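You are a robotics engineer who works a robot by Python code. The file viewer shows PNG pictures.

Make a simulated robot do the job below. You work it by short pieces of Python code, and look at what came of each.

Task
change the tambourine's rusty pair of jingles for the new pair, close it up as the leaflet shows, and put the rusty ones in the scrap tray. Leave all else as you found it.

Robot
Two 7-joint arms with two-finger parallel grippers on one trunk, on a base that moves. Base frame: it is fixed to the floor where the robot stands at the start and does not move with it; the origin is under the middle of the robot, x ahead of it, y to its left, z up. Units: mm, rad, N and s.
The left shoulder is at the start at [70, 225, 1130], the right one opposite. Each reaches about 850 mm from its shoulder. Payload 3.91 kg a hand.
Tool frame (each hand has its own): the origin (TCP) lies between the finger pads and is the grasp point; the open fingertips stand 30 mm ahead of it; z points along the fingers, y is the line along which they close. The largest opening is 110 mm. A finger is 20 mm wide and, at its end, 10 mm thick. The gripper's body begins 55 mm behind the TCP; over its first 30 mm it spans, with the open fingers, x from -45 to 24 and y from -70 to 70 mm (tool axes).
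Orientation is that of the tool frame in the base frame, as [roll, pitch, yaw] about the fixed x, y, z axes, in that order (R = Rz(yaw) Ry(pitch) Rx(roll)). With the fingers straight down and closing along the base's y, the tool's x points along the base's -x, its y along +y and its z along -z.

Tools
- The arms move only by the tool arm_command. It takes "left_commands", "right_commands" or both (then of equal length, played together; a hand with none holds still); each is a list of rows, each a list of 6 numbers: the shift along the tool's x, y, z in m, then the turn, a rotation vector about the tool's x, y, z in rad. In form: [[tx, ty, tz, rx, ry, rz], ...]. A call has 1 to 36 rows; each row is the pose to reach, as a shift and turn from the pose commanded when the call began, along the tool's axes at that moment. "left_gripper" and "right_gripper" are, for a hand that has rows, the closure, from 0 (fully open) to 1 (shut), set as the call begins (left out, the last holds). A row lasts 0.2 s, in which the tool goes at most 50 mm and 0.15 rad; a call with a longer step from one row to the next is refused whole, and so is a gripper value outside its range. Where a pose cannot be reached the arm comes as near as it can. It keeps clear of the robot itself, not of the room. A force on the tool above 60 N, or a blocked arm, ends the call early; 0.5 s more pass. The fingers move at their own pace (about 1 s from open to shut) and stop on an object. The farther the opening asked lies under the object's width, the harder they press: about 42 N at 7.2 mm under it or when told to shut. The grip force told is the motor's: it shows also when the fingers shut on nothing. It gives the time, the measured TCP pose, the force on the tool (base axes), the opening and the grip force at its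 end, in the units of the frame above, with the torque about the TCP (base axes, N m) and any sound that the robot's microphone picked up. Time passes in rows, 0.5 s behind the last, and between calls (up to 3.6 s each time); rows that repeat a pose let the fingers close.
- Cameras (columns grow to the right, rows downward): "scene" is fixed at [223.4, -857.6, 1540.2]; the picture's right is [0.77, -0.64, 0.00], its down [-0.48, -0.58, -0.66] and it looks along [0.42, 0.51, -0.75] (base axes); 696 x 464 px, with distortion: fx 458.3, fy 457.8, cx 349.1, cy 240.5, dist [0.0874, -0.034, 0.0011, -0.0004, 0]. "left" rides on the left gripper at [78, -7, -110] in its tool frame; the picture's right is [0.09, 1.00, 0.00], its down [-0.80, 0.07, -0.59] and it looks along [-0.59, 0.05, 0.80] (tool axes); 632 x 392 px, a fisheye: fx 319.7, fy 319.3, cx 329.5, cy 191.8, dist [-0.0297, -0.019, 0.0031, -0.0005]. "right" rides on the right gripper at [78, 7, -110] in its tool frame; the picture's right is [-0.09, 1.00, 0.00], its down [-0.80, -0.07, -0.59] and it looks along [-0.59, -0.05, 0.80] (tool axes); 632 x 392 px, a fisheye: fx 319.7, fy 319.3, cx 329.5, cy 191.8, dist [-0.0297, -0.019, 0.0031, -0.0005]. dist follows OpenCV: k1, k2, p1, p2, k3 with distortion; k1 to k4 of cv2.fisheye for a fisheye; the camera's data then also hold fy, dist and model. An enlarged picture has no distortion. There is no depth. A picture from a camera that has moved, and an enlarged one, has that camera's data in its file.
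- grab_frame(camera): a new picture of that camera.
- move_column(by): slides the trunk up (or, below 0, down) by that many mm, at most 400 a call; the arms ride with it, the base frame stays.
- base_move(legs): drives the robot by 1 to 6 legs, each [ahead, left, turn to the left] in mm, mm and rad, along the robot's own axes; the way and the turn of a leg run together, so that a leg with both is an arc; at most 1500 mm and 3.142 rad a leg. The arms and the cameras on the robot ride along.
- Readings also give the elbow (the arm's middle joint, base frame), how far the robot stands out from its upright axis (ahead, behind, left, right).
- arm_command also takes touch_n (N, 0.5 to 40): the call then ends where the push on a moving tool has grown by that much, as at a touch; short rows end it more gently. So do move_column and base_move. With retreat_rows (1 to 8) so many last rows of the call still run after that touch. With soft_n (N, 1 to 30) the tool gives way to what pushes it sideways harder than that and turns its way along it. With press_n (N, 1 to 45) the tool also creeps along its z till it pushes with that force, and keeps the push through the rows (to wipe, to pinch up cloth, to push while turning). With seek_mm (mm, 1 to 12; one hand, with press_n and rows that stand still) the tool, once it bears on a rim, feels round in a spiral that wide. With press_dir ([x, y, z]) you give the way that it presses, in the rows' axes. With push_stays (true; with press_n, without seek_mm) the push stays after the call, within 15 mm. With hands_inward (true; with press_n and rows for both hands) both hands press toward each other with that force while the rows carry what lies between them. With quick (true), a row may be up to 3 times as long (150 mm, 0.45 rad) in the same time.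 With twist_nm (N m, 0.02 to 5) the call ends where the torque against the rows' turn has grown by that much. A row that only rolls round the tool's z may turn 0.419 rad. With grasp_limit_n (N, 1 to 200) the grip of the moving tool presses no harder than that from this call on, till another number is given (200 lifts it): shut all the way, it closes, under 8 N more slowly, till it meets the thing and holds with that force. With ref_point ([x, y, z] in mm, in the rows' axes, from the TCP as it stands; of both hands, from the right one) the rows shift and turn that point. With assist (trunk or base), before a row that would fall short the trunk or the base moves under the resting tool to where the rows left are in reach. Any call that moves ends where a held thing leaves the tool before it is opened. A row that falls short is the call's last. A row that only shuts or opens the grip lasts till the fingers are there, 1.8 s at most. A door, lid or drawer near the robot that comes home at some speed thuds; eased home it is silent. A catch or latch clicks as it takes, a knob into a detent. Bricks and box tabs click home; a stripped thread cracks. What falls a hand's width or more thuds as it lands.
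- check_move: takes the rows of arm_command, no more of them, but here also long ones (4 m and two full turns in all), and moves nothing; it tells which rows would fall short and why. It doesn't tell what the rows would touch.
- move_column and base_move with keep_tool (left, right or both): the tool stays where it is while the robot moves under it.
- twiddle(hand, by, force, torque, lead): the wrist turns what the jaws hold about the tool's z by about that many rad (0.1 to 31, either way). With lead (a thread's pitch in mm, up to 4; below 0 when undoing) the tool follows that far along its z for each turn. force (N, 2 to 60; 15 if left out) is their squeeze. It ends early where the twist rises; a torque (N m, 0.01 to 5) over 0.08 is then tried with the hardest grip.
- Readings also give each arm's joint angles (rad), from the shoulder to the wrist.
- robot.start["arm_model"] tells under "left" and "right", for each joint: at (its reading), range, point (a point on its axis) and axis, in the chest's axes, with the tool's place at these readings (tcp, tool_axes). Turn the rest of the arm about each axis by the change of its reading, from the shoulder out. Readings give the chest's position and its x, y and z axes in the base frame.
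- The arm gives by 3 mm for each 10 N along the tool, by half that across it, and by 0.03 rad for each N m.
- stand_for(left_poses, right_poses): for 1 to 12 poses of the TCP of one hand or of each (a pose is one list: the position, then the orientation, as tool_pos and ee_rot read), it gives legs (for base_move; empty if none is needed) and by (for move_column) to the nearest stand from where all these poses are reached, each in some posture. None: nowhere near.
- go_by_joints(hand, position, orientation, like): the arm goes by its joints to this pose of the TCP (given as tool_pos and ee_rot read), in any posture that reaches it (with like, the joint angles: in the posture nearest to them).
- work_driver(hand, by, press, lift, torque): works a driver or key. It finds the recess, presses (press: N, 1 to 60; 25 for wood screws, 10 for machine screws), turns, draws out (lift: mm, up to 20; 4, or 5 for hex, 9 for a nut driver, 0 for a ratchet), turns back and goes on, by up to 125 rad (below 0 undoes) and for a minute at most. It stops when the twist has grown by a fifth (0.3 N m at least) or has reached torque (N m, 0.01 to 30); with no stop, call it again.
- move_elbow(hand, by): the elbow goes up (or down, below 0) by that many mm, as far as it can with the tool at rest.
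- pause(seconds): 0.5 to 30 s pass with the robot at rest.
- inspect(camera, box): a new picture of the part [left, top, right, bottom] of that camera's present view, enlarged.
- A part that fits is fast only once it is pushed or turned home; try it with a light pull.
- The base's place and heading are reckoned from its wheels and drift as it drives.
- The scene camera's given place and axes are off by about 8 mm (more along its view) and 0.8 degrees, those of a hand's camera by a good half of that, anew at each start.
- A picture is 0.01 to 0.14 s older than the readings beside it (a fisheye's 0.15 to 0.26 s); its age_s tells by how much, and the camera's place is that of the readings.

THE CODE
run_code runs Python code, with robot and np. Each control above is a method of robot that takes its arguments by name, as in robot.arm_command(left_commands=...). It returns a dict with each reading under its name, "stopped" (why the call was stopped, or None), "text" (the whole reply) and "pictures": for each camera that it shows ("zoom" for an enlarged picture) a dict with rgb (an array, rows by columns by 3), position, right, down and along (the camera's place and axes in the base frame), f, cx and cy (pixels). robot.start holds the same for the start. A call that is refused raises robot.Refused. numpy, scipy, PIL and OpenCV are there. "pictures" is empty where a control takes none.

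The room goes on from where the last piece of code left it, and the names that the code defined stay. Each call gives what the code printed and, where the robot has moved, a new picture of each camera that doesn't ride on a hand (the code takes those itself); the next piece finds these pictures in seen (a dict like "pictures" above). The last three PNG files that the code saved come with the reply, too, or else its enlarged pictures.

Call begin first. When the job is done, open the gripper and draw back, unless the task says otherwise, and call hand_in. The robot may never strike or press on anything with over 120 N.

Request:
begin()

```text
The code runs in /workdir/runs/start0.
time: 0.0
left_tool_pos: [568.8, 98.3, 1054.4]
left_ee_rot: [3.14, 0.0, 3.141]
left_ft_force: [0.2, -0.5, 0.1]
left_moment: [-0.01, 0.02, -0.02]
left_width: 109.8
left_gripper_force: 0.0
left_joint angles: [2.241, 0.154, -2.152, 1.161, -1.461, 0.777, 2.423]
left_elbow: [310.0, 254.3, 1306.4]
right_tool_pos: [347.8, -276.6, 1045.2]
right_ee_rot: [3.141, -0.002, 3.14]
right_ft_force: [0.6, -0.6, -0.2]
right_moment: [0.01, 0.0, 0.0]
right_width: 110.1
right_gripper_force: 0.0
right_joint angles: [-0.072, 2.264, 0.511, 2.278, -1.325, 0.756, 2.588]
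right_elbow: [101.3, -450.6, 1325.5]
trunk travel left (down, up): [-625.0, 315.0]
robot x, y, heading: [0.8, 1.2, -0.0]
stands out: [622.0, 265.0, 333.0, 530.0]
chest position: [4.5, -0.9, 1130.6]
chest axes: [[1.0, 0.0, -0.0037], [0.0, 1.0, 0.0011], [0.0037, -0.0011, 1.0]]
at 0 s; pictures: scene
```

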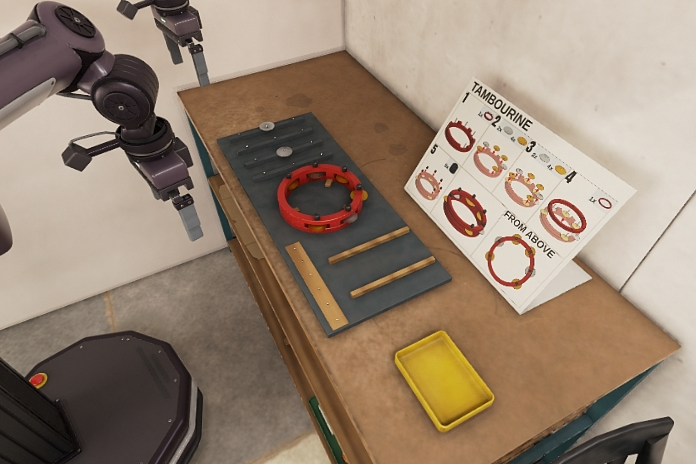

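```python
print(robot.start.keys())
r=robot.inspect(camera="scene", box=[400,70,640,320])
from PIL import Image
def save(rgb,name): Image.fromarray(np.asarray(rgb).astype(np.uint8)).save(name)
z=r['pictures']['zoom']; print({k:(v if k!='rgb' else v.shape) for k,v in z.items()})
save(z['rgb'],'a.png')
r=robot.inspect(camera="scene", box=[200,100,400,250])
save(r['pictures']['zoom']['rgb'],'b.png')
r=robot.inspect(camera="scene", box=[270,210,470,350])
save(r['pictures']['zoom']['rgb'],'c.png')
print(robot.start['arm_model'])
```

```text
dict_keys(['stopped', 'text', 'time', 'left_tool_pos', 'left_ee_rot', 'left_ft_force', 'left_moment', 'left_width', 'left_gripper_force', 'left_joint angles', 'left_elbow', 'right_tool_pos', 'right_ee_rot', 'right_ft_force', 'right_moment', 'right_width', 'right_gripper_force', 'right_joint angles', 'right_elbow', 'trunk travel left (down, up)', 'robot x, y, heading', 'stands out', 'chest position', 'chest axes', 'pictures', 'arm_model'])
{'position': array([ 223.4, -857.6, 1540.2]), 'right': array([ 0.7683, -0.6401,  0.    ]), 'down': array([-0.4812, -0.5775, -0.6595]), 'along': array([ 0.4222,  0.5067, -0.7517]), 'f': 849.3, 'cx': 39.0, 'cy': 312.8, 'age_s': 0.107, 'rgb': (460, 696, 3)}
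{'left': {'at': [2.2417, 0.15376, -2.15164, 1.16117, -1.46032, 0.77737, 2.42217], 'range': [[-1.15192, 2.96706], [-0.40143, 2.56563], [-2.56563, 2.56563], [0.03491, 2.51327], [-1.46608, 1.46608], [-2.00713, 2.00713], [-3.00197, 3.00197]], 'point': [[65.8, 156.2, 0.3], [65.8, 226.2, 0.2], [135.2, 240.1, 55.7], [306.2, 255.8, 178.4], [520.1, 66.6, 171.6], [560.1, 101.2, 118.4], [560.4, 101.2, 63.4]], 'axis': [[0.0, -1.0, 0.0011], [-0.6246, 0.0008, 0.7809], [-0.7717, -0.1538, -0.6171], [0.4566, 0.5414, -0.706], [-0.5315, -0.4703, -0.7045], [-0.6588, 0.7523, -0.0052], [-0.0067, 0.0011, 1.0]], 'slides': [False, False, False, False, False, False, False], 'tcp': [561.3, 101.0, -71.6], 'tool_axes': [[-1.0, 0.0001, -0.0067], [0.0002, 1.0, -0.0011], [0.0067, -0.0011, -1.0]]}, 'right': {'at': [-0.07138, 2.26317, 0.51068, 2.27765, -1.32523, 0.75538, 2.58797], 'range': [[-1.15192, 2.96706], [-0.40143, 2.56563], [-2.56563, 2.56563], [0.03491, 2.51327], [-1.46608, 1.46608], [-2.00713, 2.00713], [-3.00197, 3.00197]], 'point': [[65.8, -153.8, 0.6], [65.8, -223.8, 0.7], [69.7, -293.0, 58.1], [96.6, -448.2, 198.3], [295.1, -245.9, 162.6], [339.2, -273.0, 108.3], [339.6, -273.1, 53.3]], 'axis': [[0.0, -1.0, 0.0011], [-0.9977, 0.0001, 0.0676], [0.0432, -0.769, 0.6377], [-0.4422, 0.5577, 0.7025], [0.6146, -0.382, 0.6902], [0.5261, 0.8504, 0.0021], [0.0065, -0.0015, -1.0]], 'slides': [False, False, False, False, False, False, False], 'tcp': [340.4, -273.3, -81.7], 'tool_axes': [[-1.0, 0.0004, -0.0065], [0.0004, 1.0, -0.0015], [0.0065, -0.0015, -1.0]]}}
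at 0 s; pictures: a.png, b.png, c.png
```

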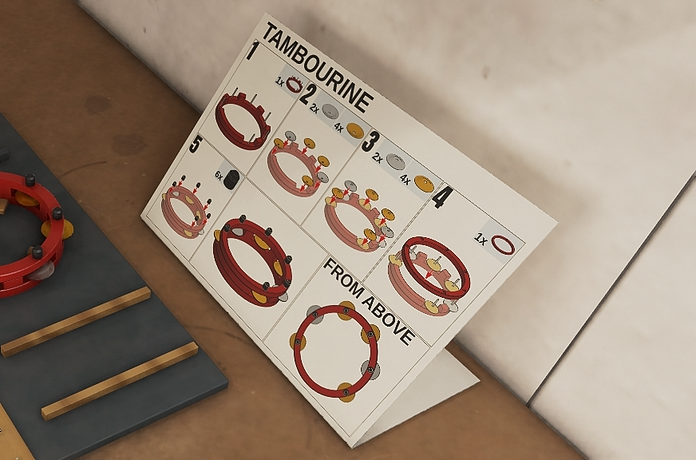

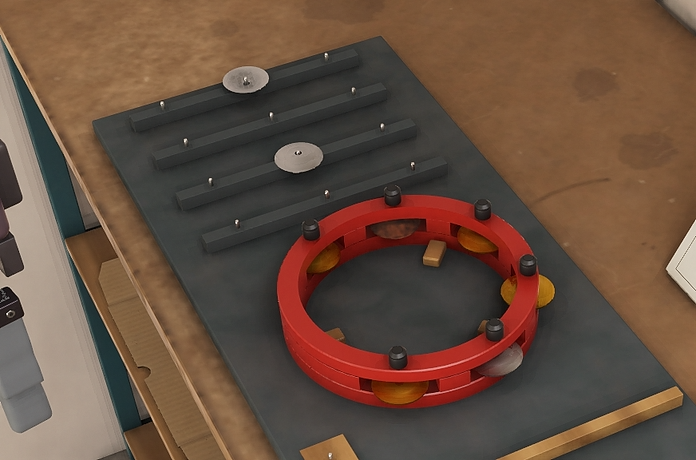

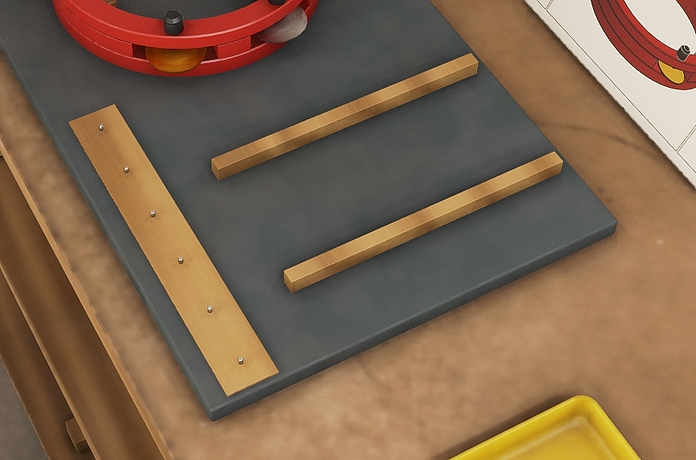

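```python
r=robot.inspect(camera="scene", box=[430,85,550,185]); save(r['pictures']['zoom']['rgb'],'a.png')
r=robot.inspect(camera="scene", box=[490,140,620,250]); save(r['pictures']['zoom']['rgb'],'b.png')
r=robot.inspect(camera="scene", box=[405,145,565,305]); save(r['pictures']['zoom']['rgb'],'c.png')
```

```text
at 0 s; pictures: a.png, b.png, c.png
```

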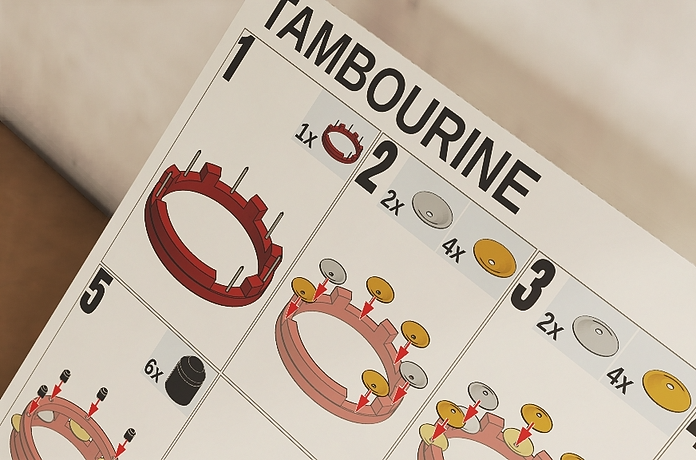

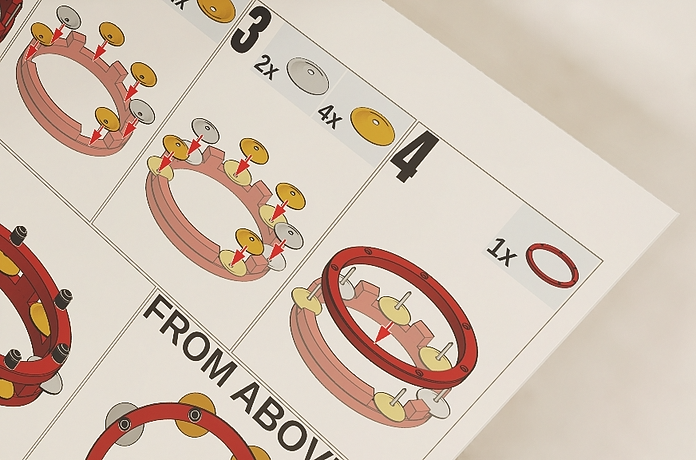

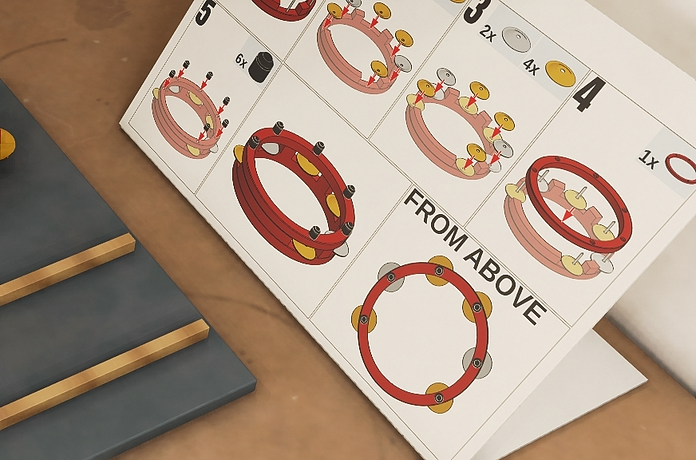

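```python
r=robot.grab_frame(camera="left"); L=r['pictures']['left']; save(L['rgb'],'a.png'); print({k:(v if k!='rgb' else v.shape) for k,v in L.items()})
r=robot.grab_frame(camera="right"); save(r['pictures']['right']['rgb'],'b.png')
r=robot.inspect(camera="scene", box=[265,150,385,240]); save(r['pictures']['zoom']['rgb'],'c.png')
print({k:(v if k!='rgb' else v.shape) for k,v in robot.start['pictures']['scene'].items()})
```

```text
{'position': array([ 492.2,   92.5, 1164.7]), 'right': array([-8.740e-02,  9.961e-01,  7.000e-04]), 'down': array([0.8016, 0.0699, 0.5938]), 'along': array([ 0.5914,  0.0525, -0.8046]), 'f': 319.7, 'cx': 329.5, 'cy': 191.8, 'fy': 319.3, 'dist': array([-0.0297, -0.019 ,  0.0031, -0.0005]), 'model': 'fisheye', 'age_s': 0.215, 'rgb': (392, 632, 3)}
{'position': array([ 223.4, -857.6, 1540.2]), 'right': array([ 0.7683, -0.6401,  0.    ]), 'down': array([-0.4812, -0.5775, -0.6595]), 'along': array([ 0.4222,  0.5067, -0.7517]), 'f': 458.3, 'cx': 349.1, 'cy': 240.5, 'fy': 457.8, 'dist': array([ 0.0874, -0.034 ,  0.0011, -0.0004,  0.    ]), 'model': 'radial', 'age_s': 0.107, 'rgb': (464, 696, 3)}
at 0 s; pictures: a.png, b.png, c.png
```

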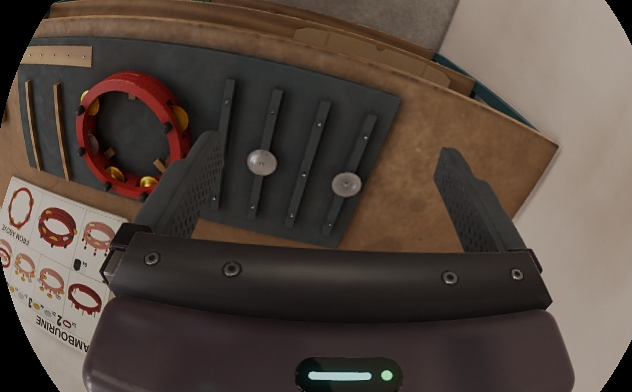

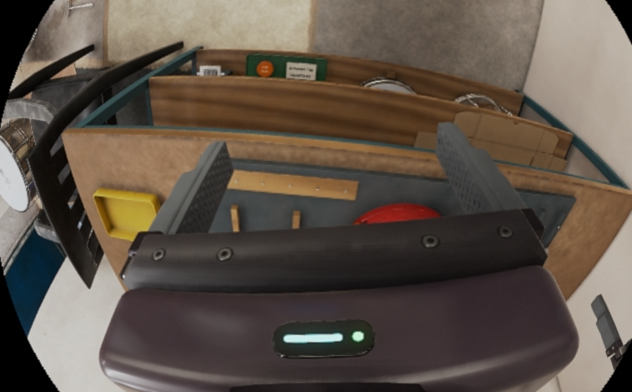

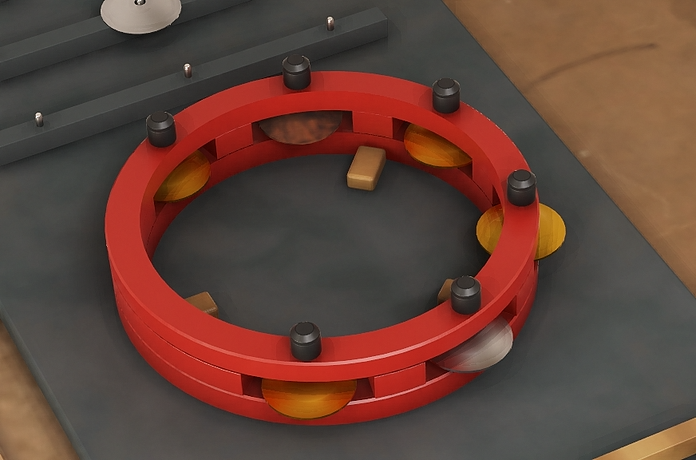

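```python
import cv2
from scipy.spatial.transform import Rotation as Rot
np.set_printoptions(precision=2,suppress=True,linewidth=160)
def camR(c): 
    M=np.stack([c['right'],c['down'],c['along']],1).astype(float)
    u,s,vt=np.linalg.svd(M); return u@vt
def Kmat(c): return np.array([[c['f'],0,c['cx']],[0,c.get('fy',c['f']),c['cy']],[0,0,1.]])
def nrm(c,px):
    p=np.array(px,float).reshape(-1,1,2)
    m=c.get('model')
    if m=='fisheye': return cv2.fisheye.undistortPoints(p,Kmat(c),np.array(c['dist'],float)).reshape(-1,2)
    if m=='radial': return cv2.undistortPoints(p,Kmat(c),np.array(c['dist'],float)).reshape(-1,2)
    return ((p.reshape(-1,2)-[c['cx'],c['cy']])/[c['f'],c.get('fy',c['f'])])
def ray(c,px):
    n=nrm(c,px); d=np.c_[n,np.ones(len(n))]@camR(c).T; d/=np.linalg.norm(d,axis=1)[:,None]
    return d[0] if np.ndim(px)==1 else d
def proj(c,P):
    P=np.array(P,float); q=(P.reshape(-1,3)-c['position'])@camR(c); m=c.get('model')
    if m=='fisheye': o=cv2.fisheye.projectPoints(q.reshape(-1,1,3),np.zeros(3),np.zeros(3),Kmat(c),np.array(c['dist'],float))[0].reshape(-1,2)
    elif m=='radial': o=cv2.projectPoints(q.reshape(-1,1,3),np.zeros(3),np.zeros(3),Kmat(c),np.array(c['dist'],float))[0].reshape(-1,2)
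    else: o=q[:,:2]/q[:,2:]*[c['f'],c.get('fy',c['f'])]+[c['cx'],c['cy']]
    return o[0] if P.ndim==1 else o
def onz(c,px,z):
    d=ray(c,px); p=np.array(c['position'],float)
    if d.ndim==1: return p+d*(z-p[2])/d[2]
    return p+d*((z-p[2])/d[:,2])[:,None]
def tri(obs):
    A=np.zeros((3,3));b=np.zeros(3)
    for c,px in obs:
        d=ray(c,px);M=np.eye(3)-np.outer(d,d);A+=M;b+=M@c['position']
    P=np.linalg.solve(A,b)
    return P,[float(np.round(np.linalg.norm(np.cross(P-c['position'],ray(c,px))),2)) for c,px in obs]
S=robot.start['pictures']['scene']
print(tri([(S,(266,126)),(L,(346,184))]))
print(tri([(S,(284,151)),(L,(261,162))]))
print(tri([(S,(216,139)),(L,(401,96))]))
print(tri([(S,(310,112)),(L,(337,247))]))
for nm,px in dict(matc=(330,334),matc2=(451,277),tray=(444,381),tamb=(320,205),tc=(178,92),tc2=(345,51),tc3=(681,346),leaf1=(404,188),leaf2=(520,314)).items(): print(nm,onz(S,px,800),onz(S,px,830))
```

```text
(array([754.15, 140.52, 776.65]), [5.6, 5.6])
(array([728.23,  15.39, 775.66]), [4.47, 4.47])
(array([622.7 , 202.65, 753.11]), [1.01, 1.01])
(array([907.43, 142.66, 758.14]), [5.55, 5.55])
matc [ 467.78 -510.13  800.  ] [ 457.88 -524.22  830.  ]
matc2 [ 733.49 -563.7   800.  ] [ 712.82 -575.61  830.  ]
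tray [ 560.61 -701.65  800.  ] [ 546.95 -707.97  830.  ]
tamb [ 657.34 -232.06  800.  ] [ 639.75 -257.42  830.  ]
tc [625.28 407.53 800.  ] [608.99 356.25 830.  ]
tc2 [1163.48  291.72  800.  ] [1125.38  245.14  830.  ]
tc3 [ 925.93 -914.03  800.  ] [ 897.46 -911.74  830.  ]
leaf1 [ 846.37 -314.36  800.  ] [ 821.13 -336.37  830.  ]
leaf2 [ 767.09 -702.27  800.  ] [ 745.05 -708.56  830.  ]
at 0 s; pictures: none, as the robot has not moved
```

```python
for nm,px,z in [('matc',(330,334),757),('matc2',(451,277),757),('matc3',(216,139),757),('matc4',(310,112),757),('tray',(444,381),755),('tamb',(321,196),795),('tc',(178,92),748),('tc2',(345,51),748),('tc3',(681,346),748),('fe1',(262,282),748),('fe2',(357,462),748),('leaf1',(404,188),748),('leaf2',(520,314),748),('leafT1',(475,78),950),('leafT2',(637,191),950),('pin1',(299,249),768),('pin6',(339,320),768),('rail1a',(331,259),768),('rail1b',(408,229),768),('rail2a',(352,294),768),('rail2b',(433,258),768),('j1',(266,126),776),('j2',(284,151),776)]: print(nm,onz(S,px,z))
rot=[np.pi,0,np.pi-0.2]
poses=[[660,-215,800]+rot,[560,-440,780]+rot,[590,-690,800]+rot,[740,0,780]+rot,[760,140,780]+rot]
print(robot.stand_for(right_poses=poses))
print(robot.stand_for(right_poses=poses[:3],left_poses=[poses[0]]+poses[3:]))
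```

```text
matc [ 481.98 -489.95  757.  ]
matc2 [ 763.12 -546.63  757.  ]
matc3 [619.65 197.22 757.  ]
matc4 [901.15 138.42 757.  ]
tray [ 581.11 -692.17  755.  ]
tamb [ 680.56 -205.22  795.  ]
tc [653.52 496.4  748.  ]
tc2 [1229.52  372.46  748.  ]
tc3 [ 975.28 -918.    748.  ]
fe1 [ 451.29 -295.36  748.  ]
fe2 [ 377.34 -692.61  748.  ]
leaf1 [ 890.14 -276.19  748.  ]
leaf2 [ 805.28 -691.36  748.  ]
leafT1 [1128.29 -250.85  950.  ]
leafT2 [1039.09 -704.98  950.  ]
pin1 [ 556.34 -285.59  768.  ]
pin6 [ 510.58 -482.33  768.  ]
rail1a [ 592.87 -352.97  768.  ]
rail1b [ 783.12 -396.44  768.  ]
rail2a [ 569.02 -451.99  768.  ]
rail2b [ 764.27 -491.93  768.  ]
j1 [747.8  137.18 776.  ]
j2 [722.67  12.4  776.  ]
{'stopped': None, 'text': 'legs: [[225.0, -75.0, 0.0], [0.0, 0.0, 0.524]]\nby: 0.0', 'legs': [[225.0, -75.0, 0.0], [0.0, 0.0, 0.524]], 'by': 0.0, 'pictures': {}}
{'stopped': None, 'text': 'legs: [[225.0, -75.0, 0.0]]\nby: 0.0', 'legs': [[225.0, -75.0, 0.0]], 'by': 0.0, 'pictures': {}}
at 0 s; pictures: scene
```

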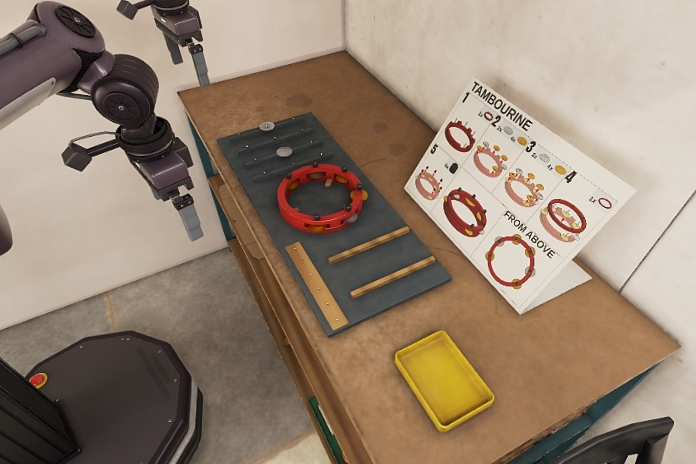

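```python
for z in (100,200,300):
    print(z,[onz(S,px,z)[:2] for px in [(107,331),(150,334),(170,346),(196,385),(198,420),(185,455)]])
print(proj(S,[[0,0,200],[0,0,300],[265,0,200],[265,0,0],[300,0,0]]))
print([onz(S,px,0) for px in [(228,244),(312,432),(203,410)]])
R0=robot.grab_frame(camera="right")['pictures']['right']
r=robot.inspect(camera="scene", box=[0,200,396,464]); save(r['pictures']['zoom']['rgb'],'a.png')
for px in [(200,48),(525,92),(150,78),(570,132),(66,129),(360,56)]:
    print(px,[onz(R0,px,z)[:2] for z in (0,150,400,748)])
```

```text
100 [array([114.06, 331.39]), array([220.4 , 224.45]), array([252.2 , 136.44]), array([254.69, -47.58]), array([ 208.31, -152.83]), array([ 134.14, -219.29])]
200 [array([121.65, 248.83]), array([220.61, 149.31]), array([250.2 ,  67.42]), array([ 252.52, -103.82]), array([ 209.36, -201.76]), array([ 140.34, -263.61])]
300 [array([129.24, 166.28]), array([220.82,  74.18]), array([248.2,  -1.6]), array([ 250.34, -160.07]), array([ 210.41, -250.7 ]), array([ 146.54, -307.93])]
[[ 96.12 414.64]
 [ 80.98 400.55]
 [184.1  358.08]
 [199.37 385.35]
 [208.67 378.99]]
[array([664.69, 507.12,   0.  ]), array([ 468.45, -376.17,    0.  ]), array([234.75, -84.93,   0.  ])]
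(200, 48) [array([ 405.95, -769.08]), array([ 388.48, -704.05]), array([ 359.38, -595.65]), array([ 318.86, -444.77])]
(525, 92) [array([663.42, 541.59]), array([612.54, 436.51]), array([527.74, 261.38]), array([409.7,  17.6])]
(150, 78) [array([  475.17, -1026.83]), array([ 448.72, -928.34]), array([ 404.64, -764.19]), array([ 343.28, -535.69])]
(570, 132) [array([855.8 , 890.67]), array([779.95, 740.28]), array([653.53, 489.64]), array([477.56, 140.75])]
(66, 129) [array([  588.05, -1689.77]), array([  546.95, -1505.23]), array([  478.46, -1197.68]), array([ 383.11, -769.56])]
(360, 56) [array([ 522.15, -178.53]), array([ 489.6 , -190.14]), array([ 435.36, -209.5 ]), array([ 359.86, -236.44])]
at 0 s; pictures: a.png
```

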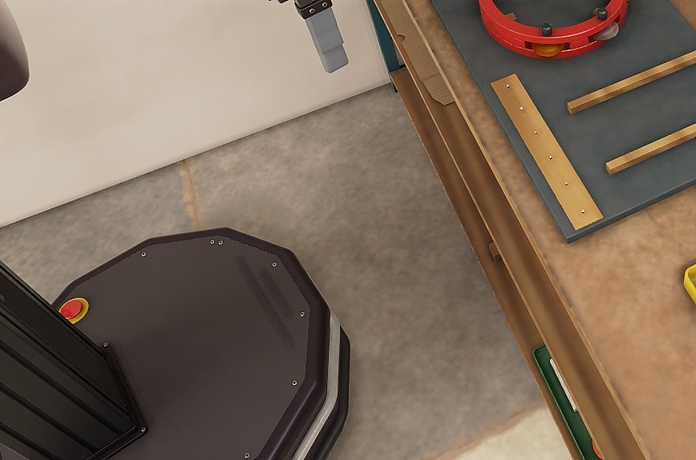

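```python
r=robot.base_move(legs=[[0,0,-0.2],[205,-60,0]])
print(r['text'])
```

```text
time: 3.3
left_tool_pos: [764.2, -118.6, 1053.7]
left_ee_rot: [3.14, -0.001, 2.939]
left_ft_force: [-0.3, -0.1, 0.2]
left_moment: [-0.03, 0.01, 0.0]
left_width: 109.8
left_gripper_force: 0.1
left_joint angles: [2.241, 0.154, -2.152, 1.161, -1.463, 0.777, 2.423]
left_elbow: [543.5, 85.0, 1308.2]
right_tool_pos: [473.4, -441.1, 1044.3]
right_ee_rot: [3.14, -0.001, 2.939]
right_ft_force: [-0.5, -0.8, -0.3]
right_moment: [0.0, 0.02, -0.01]
right_width: 110.1
right_gripper_force: 0.0
right_joint angles: [-0.072, 2.264, 0.51, 2.276, -1.326, 0.757, 2.587]
right_elbow: [195.2, -560.2, 1327.3]
trunk travel left (down, up): [-625.0, 315.0]
robot x, y, heading: [190.6, -96.4, -0.202]
stands out: [621.0, 265.0, 333.0, 530.0]
chest position: [192.5, -102.8, 1129.5]
chest axes: [[0.9796, -0.2011, -0.0037], [0.2012, 0.9796, 0.0011], [0.0034, -0.0018, 1.0]]
at 3 s; pictures: scene
```

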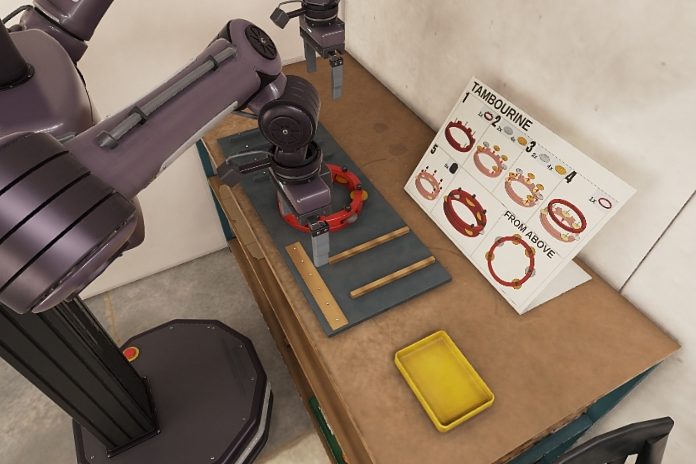

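```python
TH=-0.2
RT=Rot.from_euler('z',TH).as_matrix()
def W(u,v,z): return RT@np.array([u,v,z],float)
def U(P): return np.array(P,float)@RT
def Rd(yaw=0,tilt=0,roll=0):
    # fingers down; yaw about vertical (table frame); tilt about tool y
    return RT@Rot.from_euler('z',yaw).as_matrix()@np.diag([-1.,1,-1])@Rot.from_euler('y',tilt).as_matrix()@Rot.from_euler('x',roll).as_matrix()
last={}
def upd(r):
    for k,v in r.items():
        if k not in('pictures',): last[k]=v
    return r
upd(r)
def pose(h): return np.array(last[h+'_tool_pos'],float),Rot.from_euler('xyz',last[h+'_ee_rot']).as_matrix()
def rows_to(h,P,R=None,step=40,astep=0.13,hold=0):
    p0,R0=pose(h)
    if R is None: R=R0
    d=R0.T@(np.array(P,float)-p0); rv=Rot.from_matrix(R0.T@R).as_rotvec()
    n=int(max(1,np.ceil(np.linalg.norm(d)/step),np.ceil(np.linalg.norm(rv)/astep)))
    rows=[list(np.r_[d*k/n/1000,rv*k/n]) for k in range(1,n+1)]
    return rows+[rows[-1]]*hold
def st(h):
    p,R=pose(h); Rr=RT.T@R
    return f"{h} uvz {U(p)} zaxis {np.round(Rr[:,2],3).tolist()} yaw {np.arctan2(-Rr[1,0],-Rr[0,0]):.3f} F {U(last[h+'_ft_force'])} M {U(last[h+'_moment'])} w {last[h+'_width']} g {last[h+'_gripper_force']} t {last['time']}"
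def extra(r):
    known=('time','left_','right_','trunk','robot x','stands','chest')
    return ' | '.join(l for l in r['text'].split('\n') if not l.startswith(known))
def cmd(h,rows,grip=None,quiet=False,**kw):
    a={h+'_commands':[[float(x) for x in q] for q in rows]}
    if grip is not None: a[h+'_gripper']=float(grip)
    r=upd(robot.arm_command(**a,**kw))
    e=extra(r)
    if not quiet or r['stopped'] or e: print(st(h),'STOP:'+str(r['stopped']) if r['stopped'] else '',e)
    return r
def mv(h,P,R=None,step=40,astep=0.13,hold=0,grip=None,quiet=False,**kw):
    return cmd(h,rows_to(h,P,R,step,astep,hold),grip,quiet,**kw)
def chk(h,P,R=None):
    r=robot.check_move(**{h+'_commands':[[float(x) for x in q] for q in rows_to(h,P,R)]}); return r['text']
def grab(h): return upd(robot.grab_frame(camera=h))['pictures'][h]
def zoom(h,box): return upd(robot.inspect(camera=h,box=[int(round(b)) for b in box]))['pictures']['zoom']
L1=grab('left'); save(L1['rgb'],'a.png')
R1=grab('right'); save(R1['rgb'],'b.png')
print(st('left'));print(st('right'))
```

```text
left uvz [ 772.53   35.59 1053.7 ] zaxis [-0.001, 0.002, -1.0] yaw -0.003 F [-0.27 -0.16  0.2 ] M [-0.03  0.    0.  ] w 109.8 g 0.1 t 3.3
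right uvz [ 551.6  -338.26 1044.3 ] zaxis [-0.001, 0.002, -1.0] yaw -0.003 F [-0.33 -0.88 -0.3 ] M [-0.    0.02 -0.01] w 110.1 g 0.0 t 3.3
at 3 s; pictures: a.png, b.png
```

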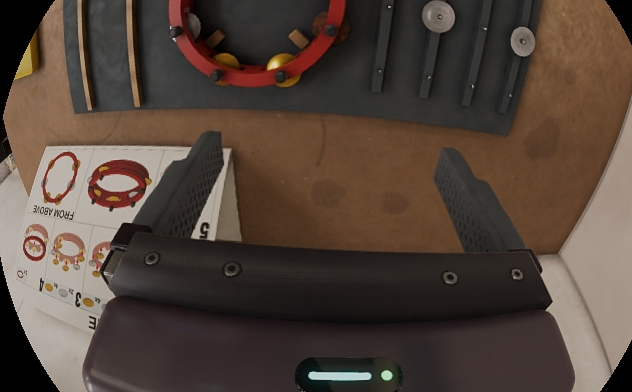

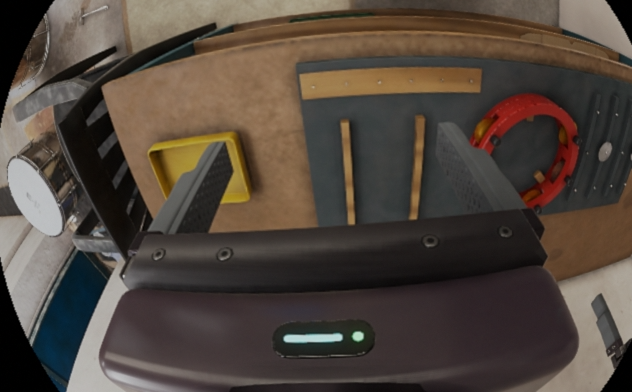

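```python
print(chk('left',W(830,-130,990),Rd(-0.3,-0.65)))
```

```text
every row is in reach
at 3 s; pictures: scene
```

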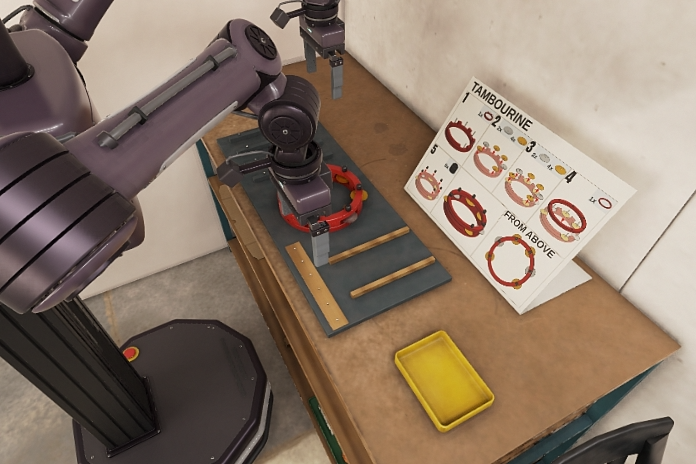

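```python
mv('left',W(850,-130,990),Rd(-0.3,-0.8))
L2=grab('left'); save(L2['rgb'],'a.png')
```

```text
left uvz [ 850.54 -127.26  991.2 ] zaxis [0.684, -0.213, -0.697] yaw -0.304 F [ 0.2   0.04 -0.3 ] M [0.01 0.01 0.02] w 109.8 g 0.1 t 5.8  left joints allow a turn about the tool's z of: [6.109, -3.142]
at 6 s; pictures: scene, a.png
```

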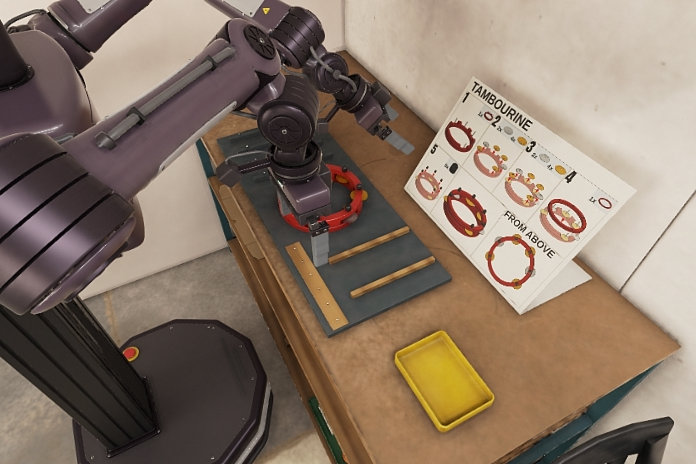

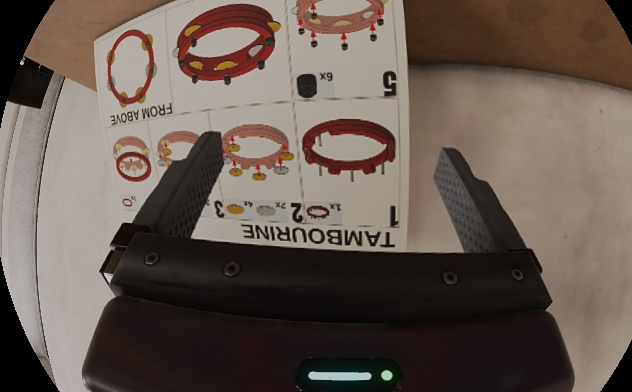

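```python
z=zoom('left',[170,0,410,110]); save(z['rgb'][::-1,::-1],'c.png')
mv('left',W(850,-150,1000),Rd(-0.6,-0.9))
L2=grab('left'); save(L2['rgb'],'a.png')
z=zoom('left',[240,100,420,220]); save(z['rgb'][::-1,::-1],'b.png')
```

```text
left uvz [ 851.11 -150.21  999.2 ] zaxis [0.652, -0.44, -0.617] yaw -0.601 F [0.27 0.16 0.  ] M [-0.   -0.04 -0.01] w 109.8 g 0.0 t 6.8  left joints allow a turn about the tool's z of: [5.76, -2.443]
at 7 s; pictures: scene, c.png, a.png, b.png
```

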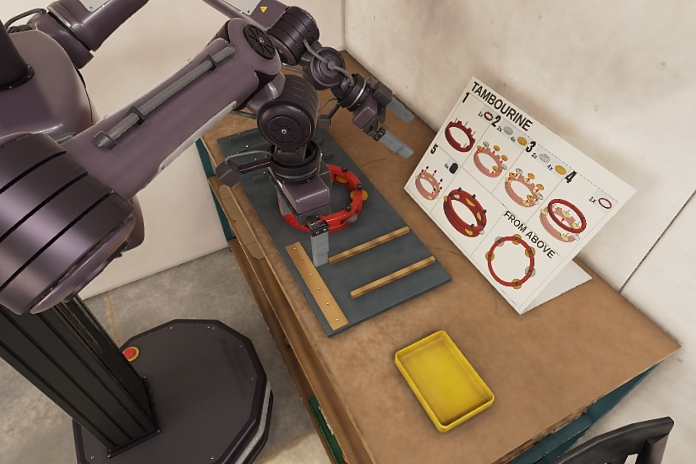

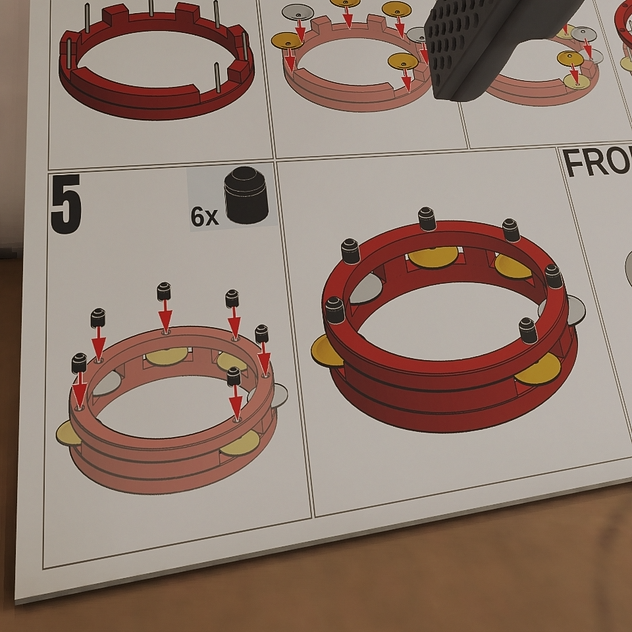

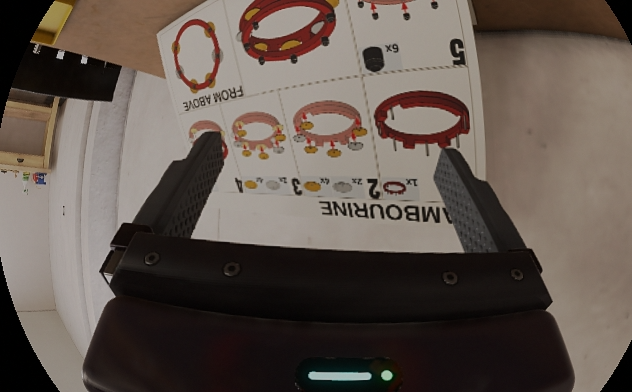

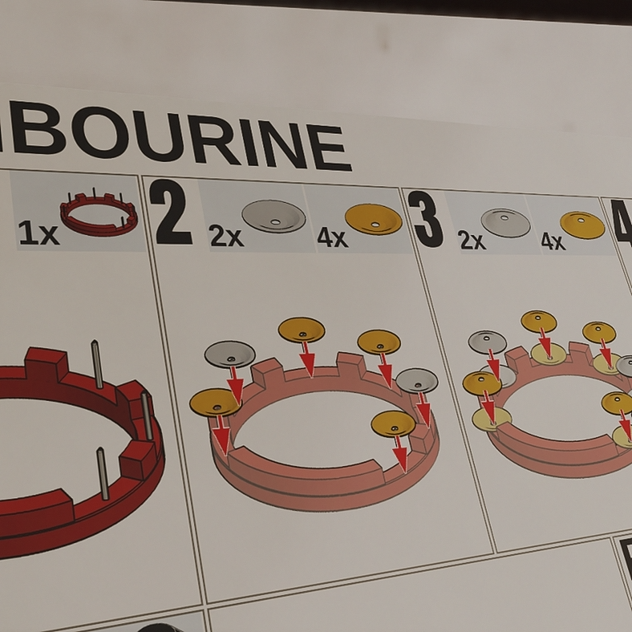

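```python
z=zoom('left',[290,165,370,205]); save(z['rgb'][::-1,::-1],'c.png')
mv('left',W(740,60,1000),Rd(0,-0.2))
mv('left',W(700,215,870),Rd(0,0))
L3=grab('left'); save(L3['rgb'],'a.png')
```

```text
left uvz [ 738.19   58.01 1002.5 ] zaxis [0.191, -0.001, -0.982] yaw -0.002 F [-0.16 -0.24  0.8 ] M [0.04 0.03 0.  ] w 109.8 g 0.0 t 9.0  left joints allow a turn about the tool's z of: [5.934, -0.175]
left uvz [699.13 213.45 867.7 ] zaxis [0.005, -0.001, -1.0] yaw 0.003 F [-0.55 -0.83 -0.2 ] M [-0.01  0.04 -0.02] w 109.8 g 0.1 t 11.3  left joints allow a turn about the tool's z of: [5.411, -0.524]
at 11 s; pictures: scene, c.png, a.png
```

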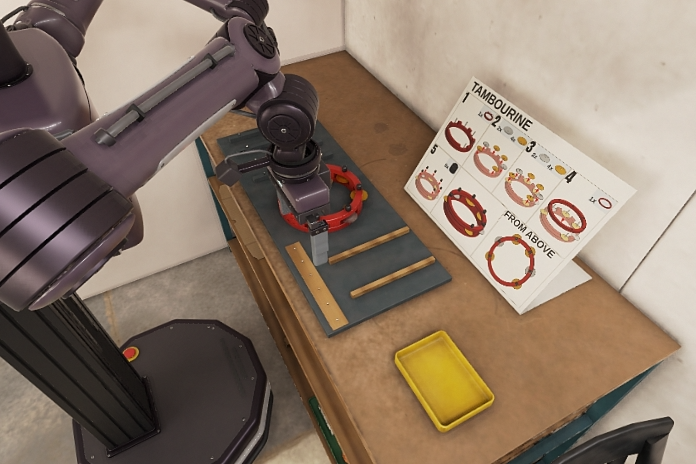

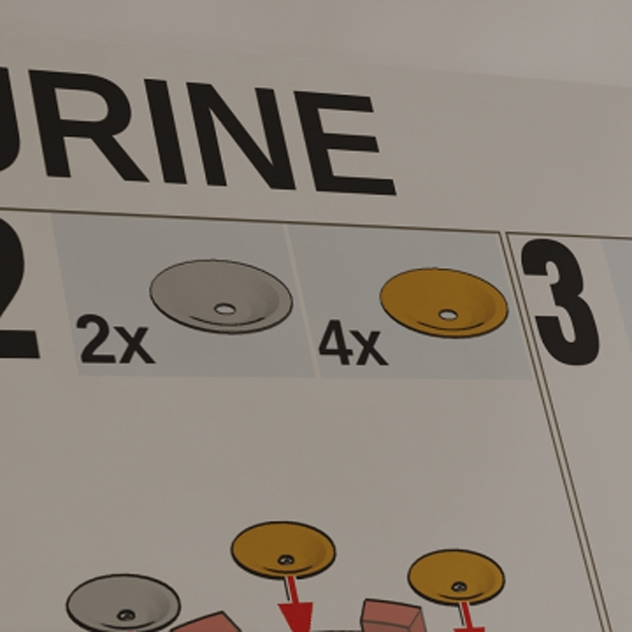

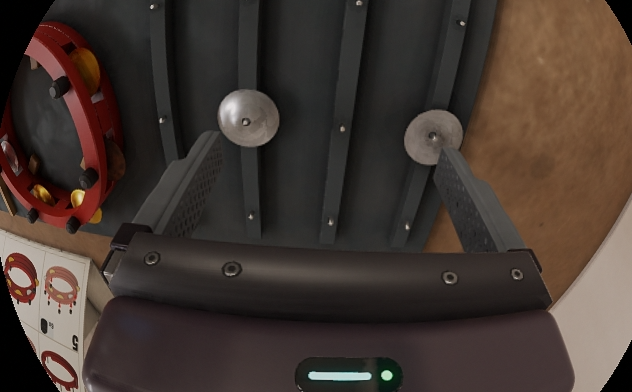

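```python
z1=zoom('left',[200,70,300,170]); save(z1['rgb'],'a.png')
z2=zoom('left',[385,88,485,188]); save(z2['rgb'],'b.png')
z3=zoom('left',[0,20,200,240]); save(z3['rgb'],'c.png')
print({k:(v if k!='rgb' else v.shape) for k,v in z1.items()})
print({k:(v if k!='rgb' else v.shape) for k,v in L3.items()})
print(last['left_tool_pos'],last['left_ee_rot'],last['left_joint angles'])
```

```text
{'position': array([651.1,  77.9, 977.8]), 'right': array([ 0.11,  0.99, -0.  ]), 'down': array([ 0.8 , -0.09,  0.6 ]), 'along': array([ 0.6 , -0.06, -0.8 ]), 'f': 1725.1, 'cx': 792.1, 'cy': 748.2, 'age_s': 0.208, 'rgb': (632, 632, 3)}
{'position': array([651.1,  77.9, 977.8]), 'right': array([ 0.11,  0.99, -0.  ]), 'down': array([ 0.8 , -0.09,  0.6 ]), 'along': array([ 0.6 , -0.06, -0.8 ]), 'f': 319.7, 'cx': 329.5, 'cy': 191.8, 'fy': 319.3, 'dist': array([-0.03, -0.02,  0.  , -0.  ]), 'model': 'fisheye', 'age_s': 0.208, 'rgb': (392, 632, 3)}
[727.6, 70.3, 867.7] [-3.141, 0.005, 2.945] [2.073, 0.819, -2.264, 1.749, -1.201, 0.271, 2.44]
at 11 s; pictures: a.png, b.png, c.png
```

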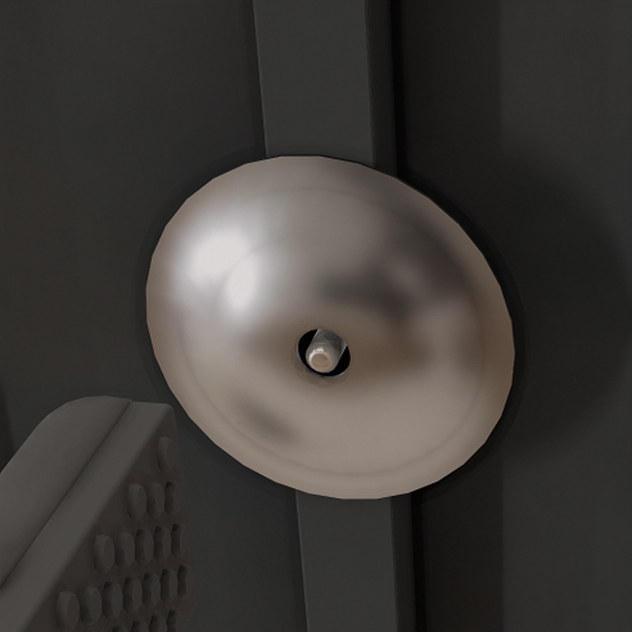

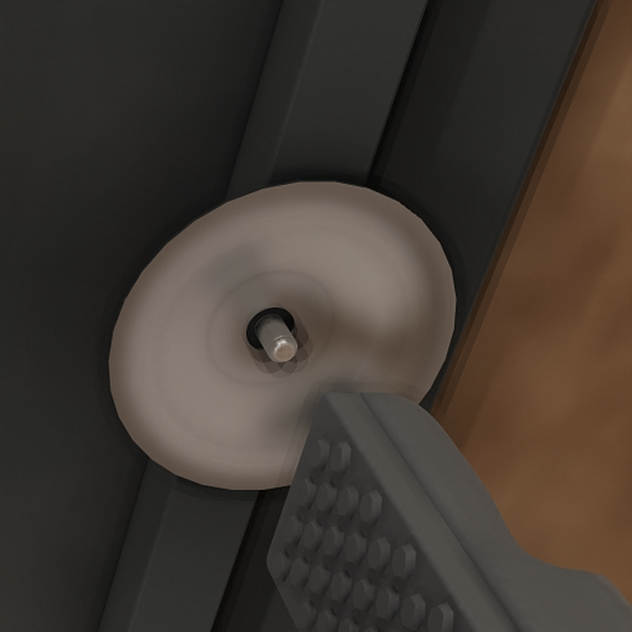

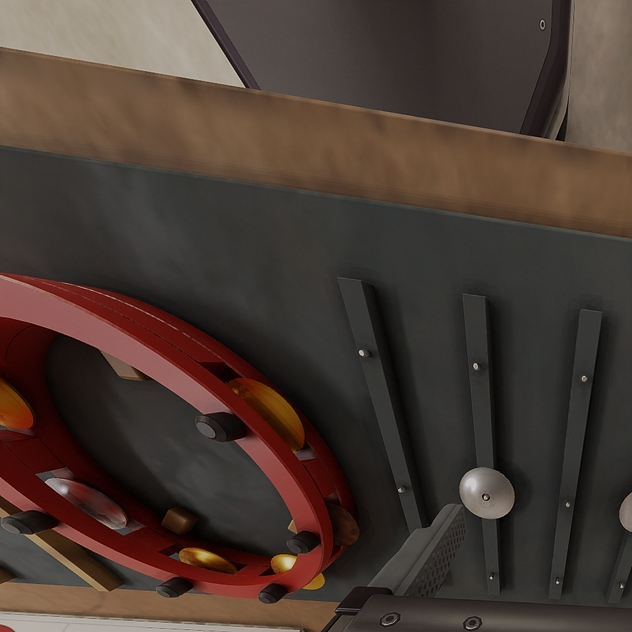

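```python
CAL={'left':np.zeros(6),'right':np.zeros(6)}
def fix(c,h=None,cal=None):
    h=h or c.get('hand'); k=CAL[h] if cal is None else cal
    Rc=camR(c); R2=Rc@Rot.from_rotvec(k[3:]).as_matrix()
    d=dict(c); d['position']=np.array(c['position'],float)+Rc@k[:3]; d['right'],d['down'],d['along']=R2.T
    return d
def grab(h):
    c=dict(upd(robot.grab_frame(camera=h))['pictures'][h]); c['hand']=h; c['tool']=pose(h); return c
def zoom(h,box):
    c=dict(upd(robot.inspect(camera=h,box=[int(round(b)) for b in box]))['pictures']['zoom']); c['hand']=h
    if h!='scene': c['tool']=pose(h)
    return c
def zat(h,P,half=45,full=None):
    full=full or grab(h)
    px=proj(fix(full) if h!='scene' else full,P); Hh,Ww=full['rgb'].shape[:2]
    x=np.clip(px[0],half,Ww-half); y=np.clip(px[1],half,Hh-half)
    return zoom(h,[x-half,y-half,x+half,y+half])
def mosaic(ims,name,cols=3,size=400):
    ims=[cv2.resize(np.asarray(i if not isinstance(i,dict) else i['rgb']),(size,int(size*(i if not isinstance(i,dict) else i['rgb']).shape[0]/(i if not isinstance(i,dict) else i['rgb']).shape[1])),interpolation=cv2.INTER_AREA) for i in ims]
    hh=max(i.shape[0] for i in ims); rows=(len(ims)+cols-1)//cols
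    M=np.zeros((rows*hh,cols*size,3),np.uint8)
    for k,i in enumerate(ims): M[k//cols*hh:k//cols*hh+i.shape[0],k%cols*size:k%cols*size+size]=i
    save(M,name)
z1['hand']='left';z2['hand']='left'
JA=onz(z1,(330,327),772); JB=onz(z2,(283,335),775); print(U(JA),U(JB))
calv=[]
for (u,v,zz,yaw,tl) in [(740,215,860,0,0),(740,215,930,0.3,0),(730,190,860,-0.8,0),(705,110,860,-1.57,0),(690,180,880,-2.3,0),(660,215,860,-3.0,0)]:
    print(chk('left',W(u,v,zz),Rd(yaw,tl)))
    mv('left',W(u,v,zz),Rd(yaw,tl),hold=3)
    f=grab('left'); calv.append((f,zat('left',JA,45,f),zat('left',JB,45,f)))
mosaic([c[0] for c in calv],'a.png'); mosaic([c[1] for c in calv]+[c[2] for c in calv],'b.png',4,300)
```

```text
[715.25 155.69 772.  ] [716.07 292.07 775.  ]
every row is in reach
left uvz [740.81 217.21 862.8 ] zaxis [0.0, 0.002, -1.0] yaw -0.007 F [-0.08  0.39 -0.1 ] M [-0.01  0.01  0.  ] w 109.8 g 0.1 t 12.6  left joints allow a turn about the tool's z of: [5.411, -0.698]
every row is in reach
left uvz [741.65 213.6  926.9 ] zaxis [-0.003, -0.0, -1.0] yaw 0.301 F [ 0.04 -0.71 -0.3 ] M [-0.    0.01  0.02] w 109.8 g 0.1 t 13.8  left joints allow a turn about the tool's z of: [5.76, -0.349]
every row is in reach
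left uvz [729.15 191.17 862.1 ] zaxis [-0.001, -0.006, -1.0] yaw -0.800 F [-0.21 -0.96  0.  ] M [ 0.01 -0.04 -0.03] w 109.8 g 0.1 t 16.3  left joints allow a turn about the tool's z of: [4.712, -1.396]
every row is in reach
left uvz [706.4  110.14 859.4 ] zaxis [-0.001, 0.009, -1.0] yaw -1.570 F [-0.14  0.18  0.8 ] M [ 0.   -0.01 -0.01] w 109.8 g 0.1 t 18.2  left joints allow a turn about the tool's z of: [4.189, -1.92]
every row is in reach
left uvz [688.78 180.95 878.5 ] zaxis [-0.002, -0.002, -1.0] yaw -2.299 F [ 0.26 -0.25  0.9 ] M [-0.02 -0.    0.04] w 109.8 g 0.0 t 20.1  left joints allow a turn about the tool's z of: [3.316, -2.793]
every row is in reach
left uvz [659.26 214.35 860.  ] zaxis [0.0, -0.003, -1.0] yaw -3.003 F [-0.53 -0.41 -0.4 ] M [ 0.02  0.01 -0.04] w 109.8 g 0.0 t 22.0  left joints allow a turn about the tool's z of: [2.443, -3.491]
at 22 s; pictures: scene, a.png, b.png
```

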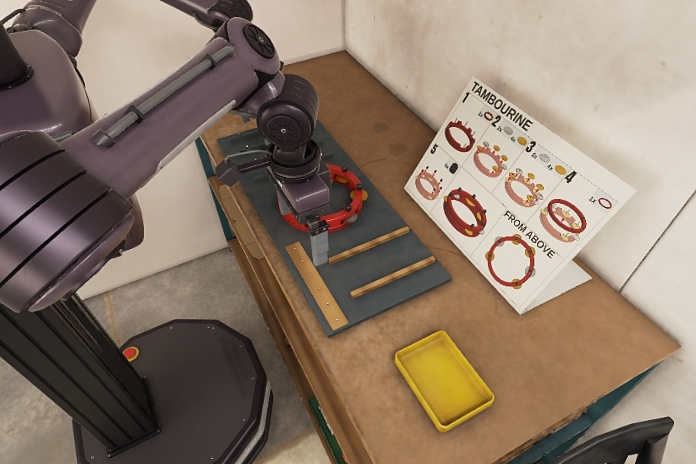

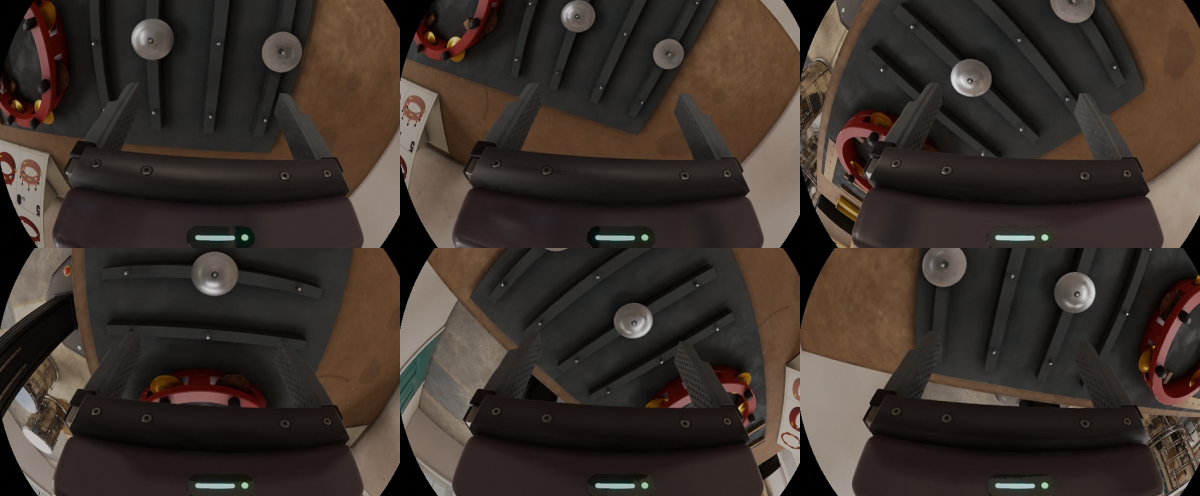

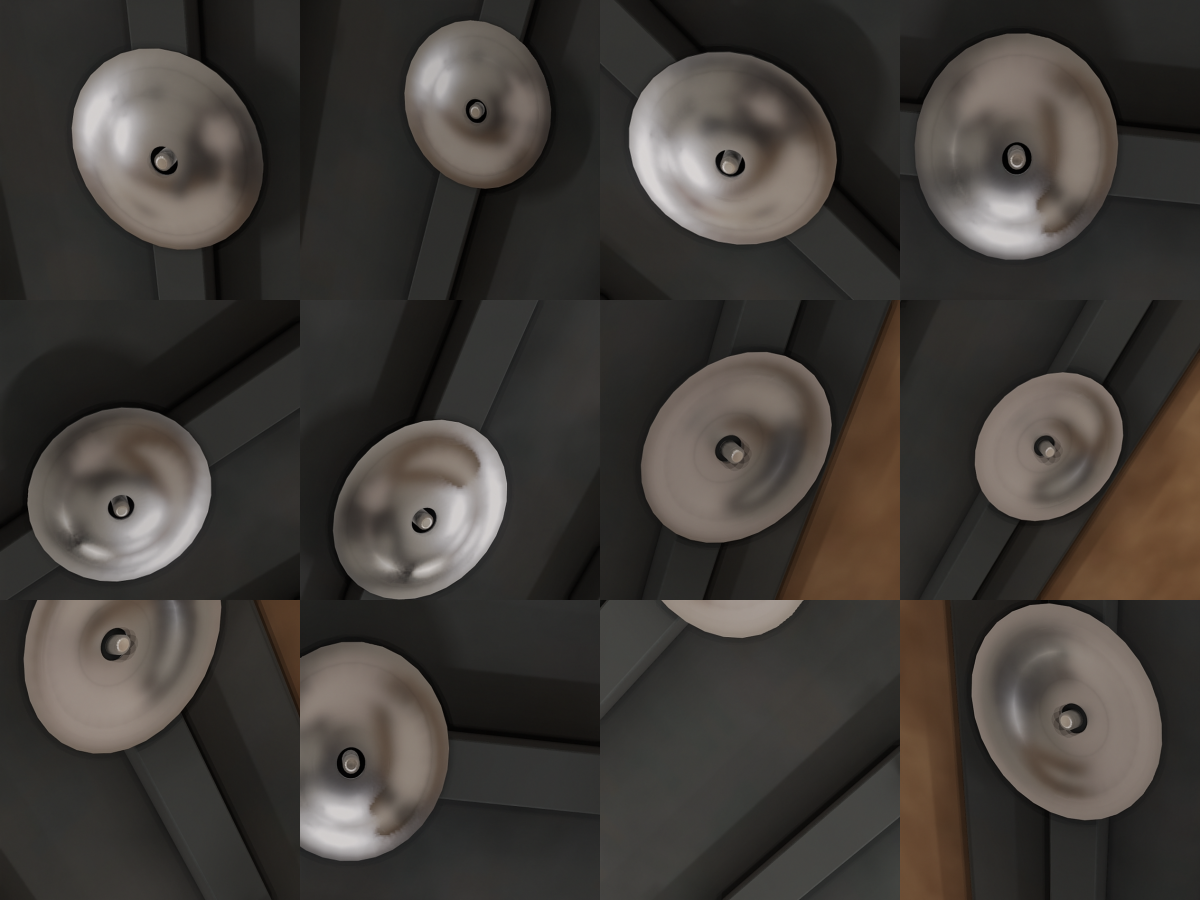

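```python
from scipy.optimize import least_squares
from scipy import ndimage as ndi
def rim_pts(c,thr=None,seed=None):
    im=cv2.GaussianBlur(c['rgb'],(0,0),1.0).astype(float); g=im[...,0]
    m=(g>(thr or 62))
    m=ndi.binary_opening(m,iterations=4)
    lab,n=ndi.label(m); best=None
    for k in range(1,n+1):
        mk=ndi.binary_fill_holes(lab==k)
        if mk.sum()<8000: continue
        col=im[mk].mean(0)
        if col[2]/col[0]<0.65: continue
        if best is None or mk.sum()>best.sum(): best=mk
    cs=cv2.findContours(best.astype(np.uint8),cv2.RETR_EXTERNAL,cv2.CHAIN_APPROX_NONE)[0]
    p=max(cs,key=len).reshape(-1,2).astype(float)
    p=p[(p>3).all(1)&(p<best.shape[0]-4).all(1)]
    return p[::8]
obsA=[(v[1],rim_pts(v[1])) for v in calv]
obsB=[(calv[i][2],rim_pts(calv[i][2])) for i in (0,1,2,5)]
def res(x,ret=False):
    out=[]
    for obs,c0 in ((obsA,x[6:9]),(obsB,x[9:12])):
        for c,p in obs:
            P=onz(fix(c,cal=x[:6]),p,c0[2]); out.append(np.linalg.norm(P[:,:2]-c0[:2],axis=1)-x[12])
    if ret: return out
    return np.r_[np.concatenate(out),x[:3]/4*0.3,x[3:6]/0.007*0.3]
s=least_squares(res,np.r_[np.zeros(6),JA,JB,18],loss='soft_l1',f_scale=0.3,x_scale=[1,1,1,.01,.01,.01]+[1]*7)
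print(s.x[:3],s.x[3:6]*1000,U(s.x[6:9]),U(s.x[9:12]),s.x[12]); print([round(float(np.sqrt(np.mean(o**2))),2) for o in res(s.x,True)])
```

```text
[   2.45   83.3  -115.56] [ -1.32 -11.8   -7.93] [707.54 159.02 926.72] [707.51 285.94 930.9 ] 21.325476602216153
[1.41, 0.6, 0.4, 0.11, 0.85, 0.29, 0.27, 0.14, 0.38, 0.31]
at 22 s; pictures: none, as the robot has not moved
```

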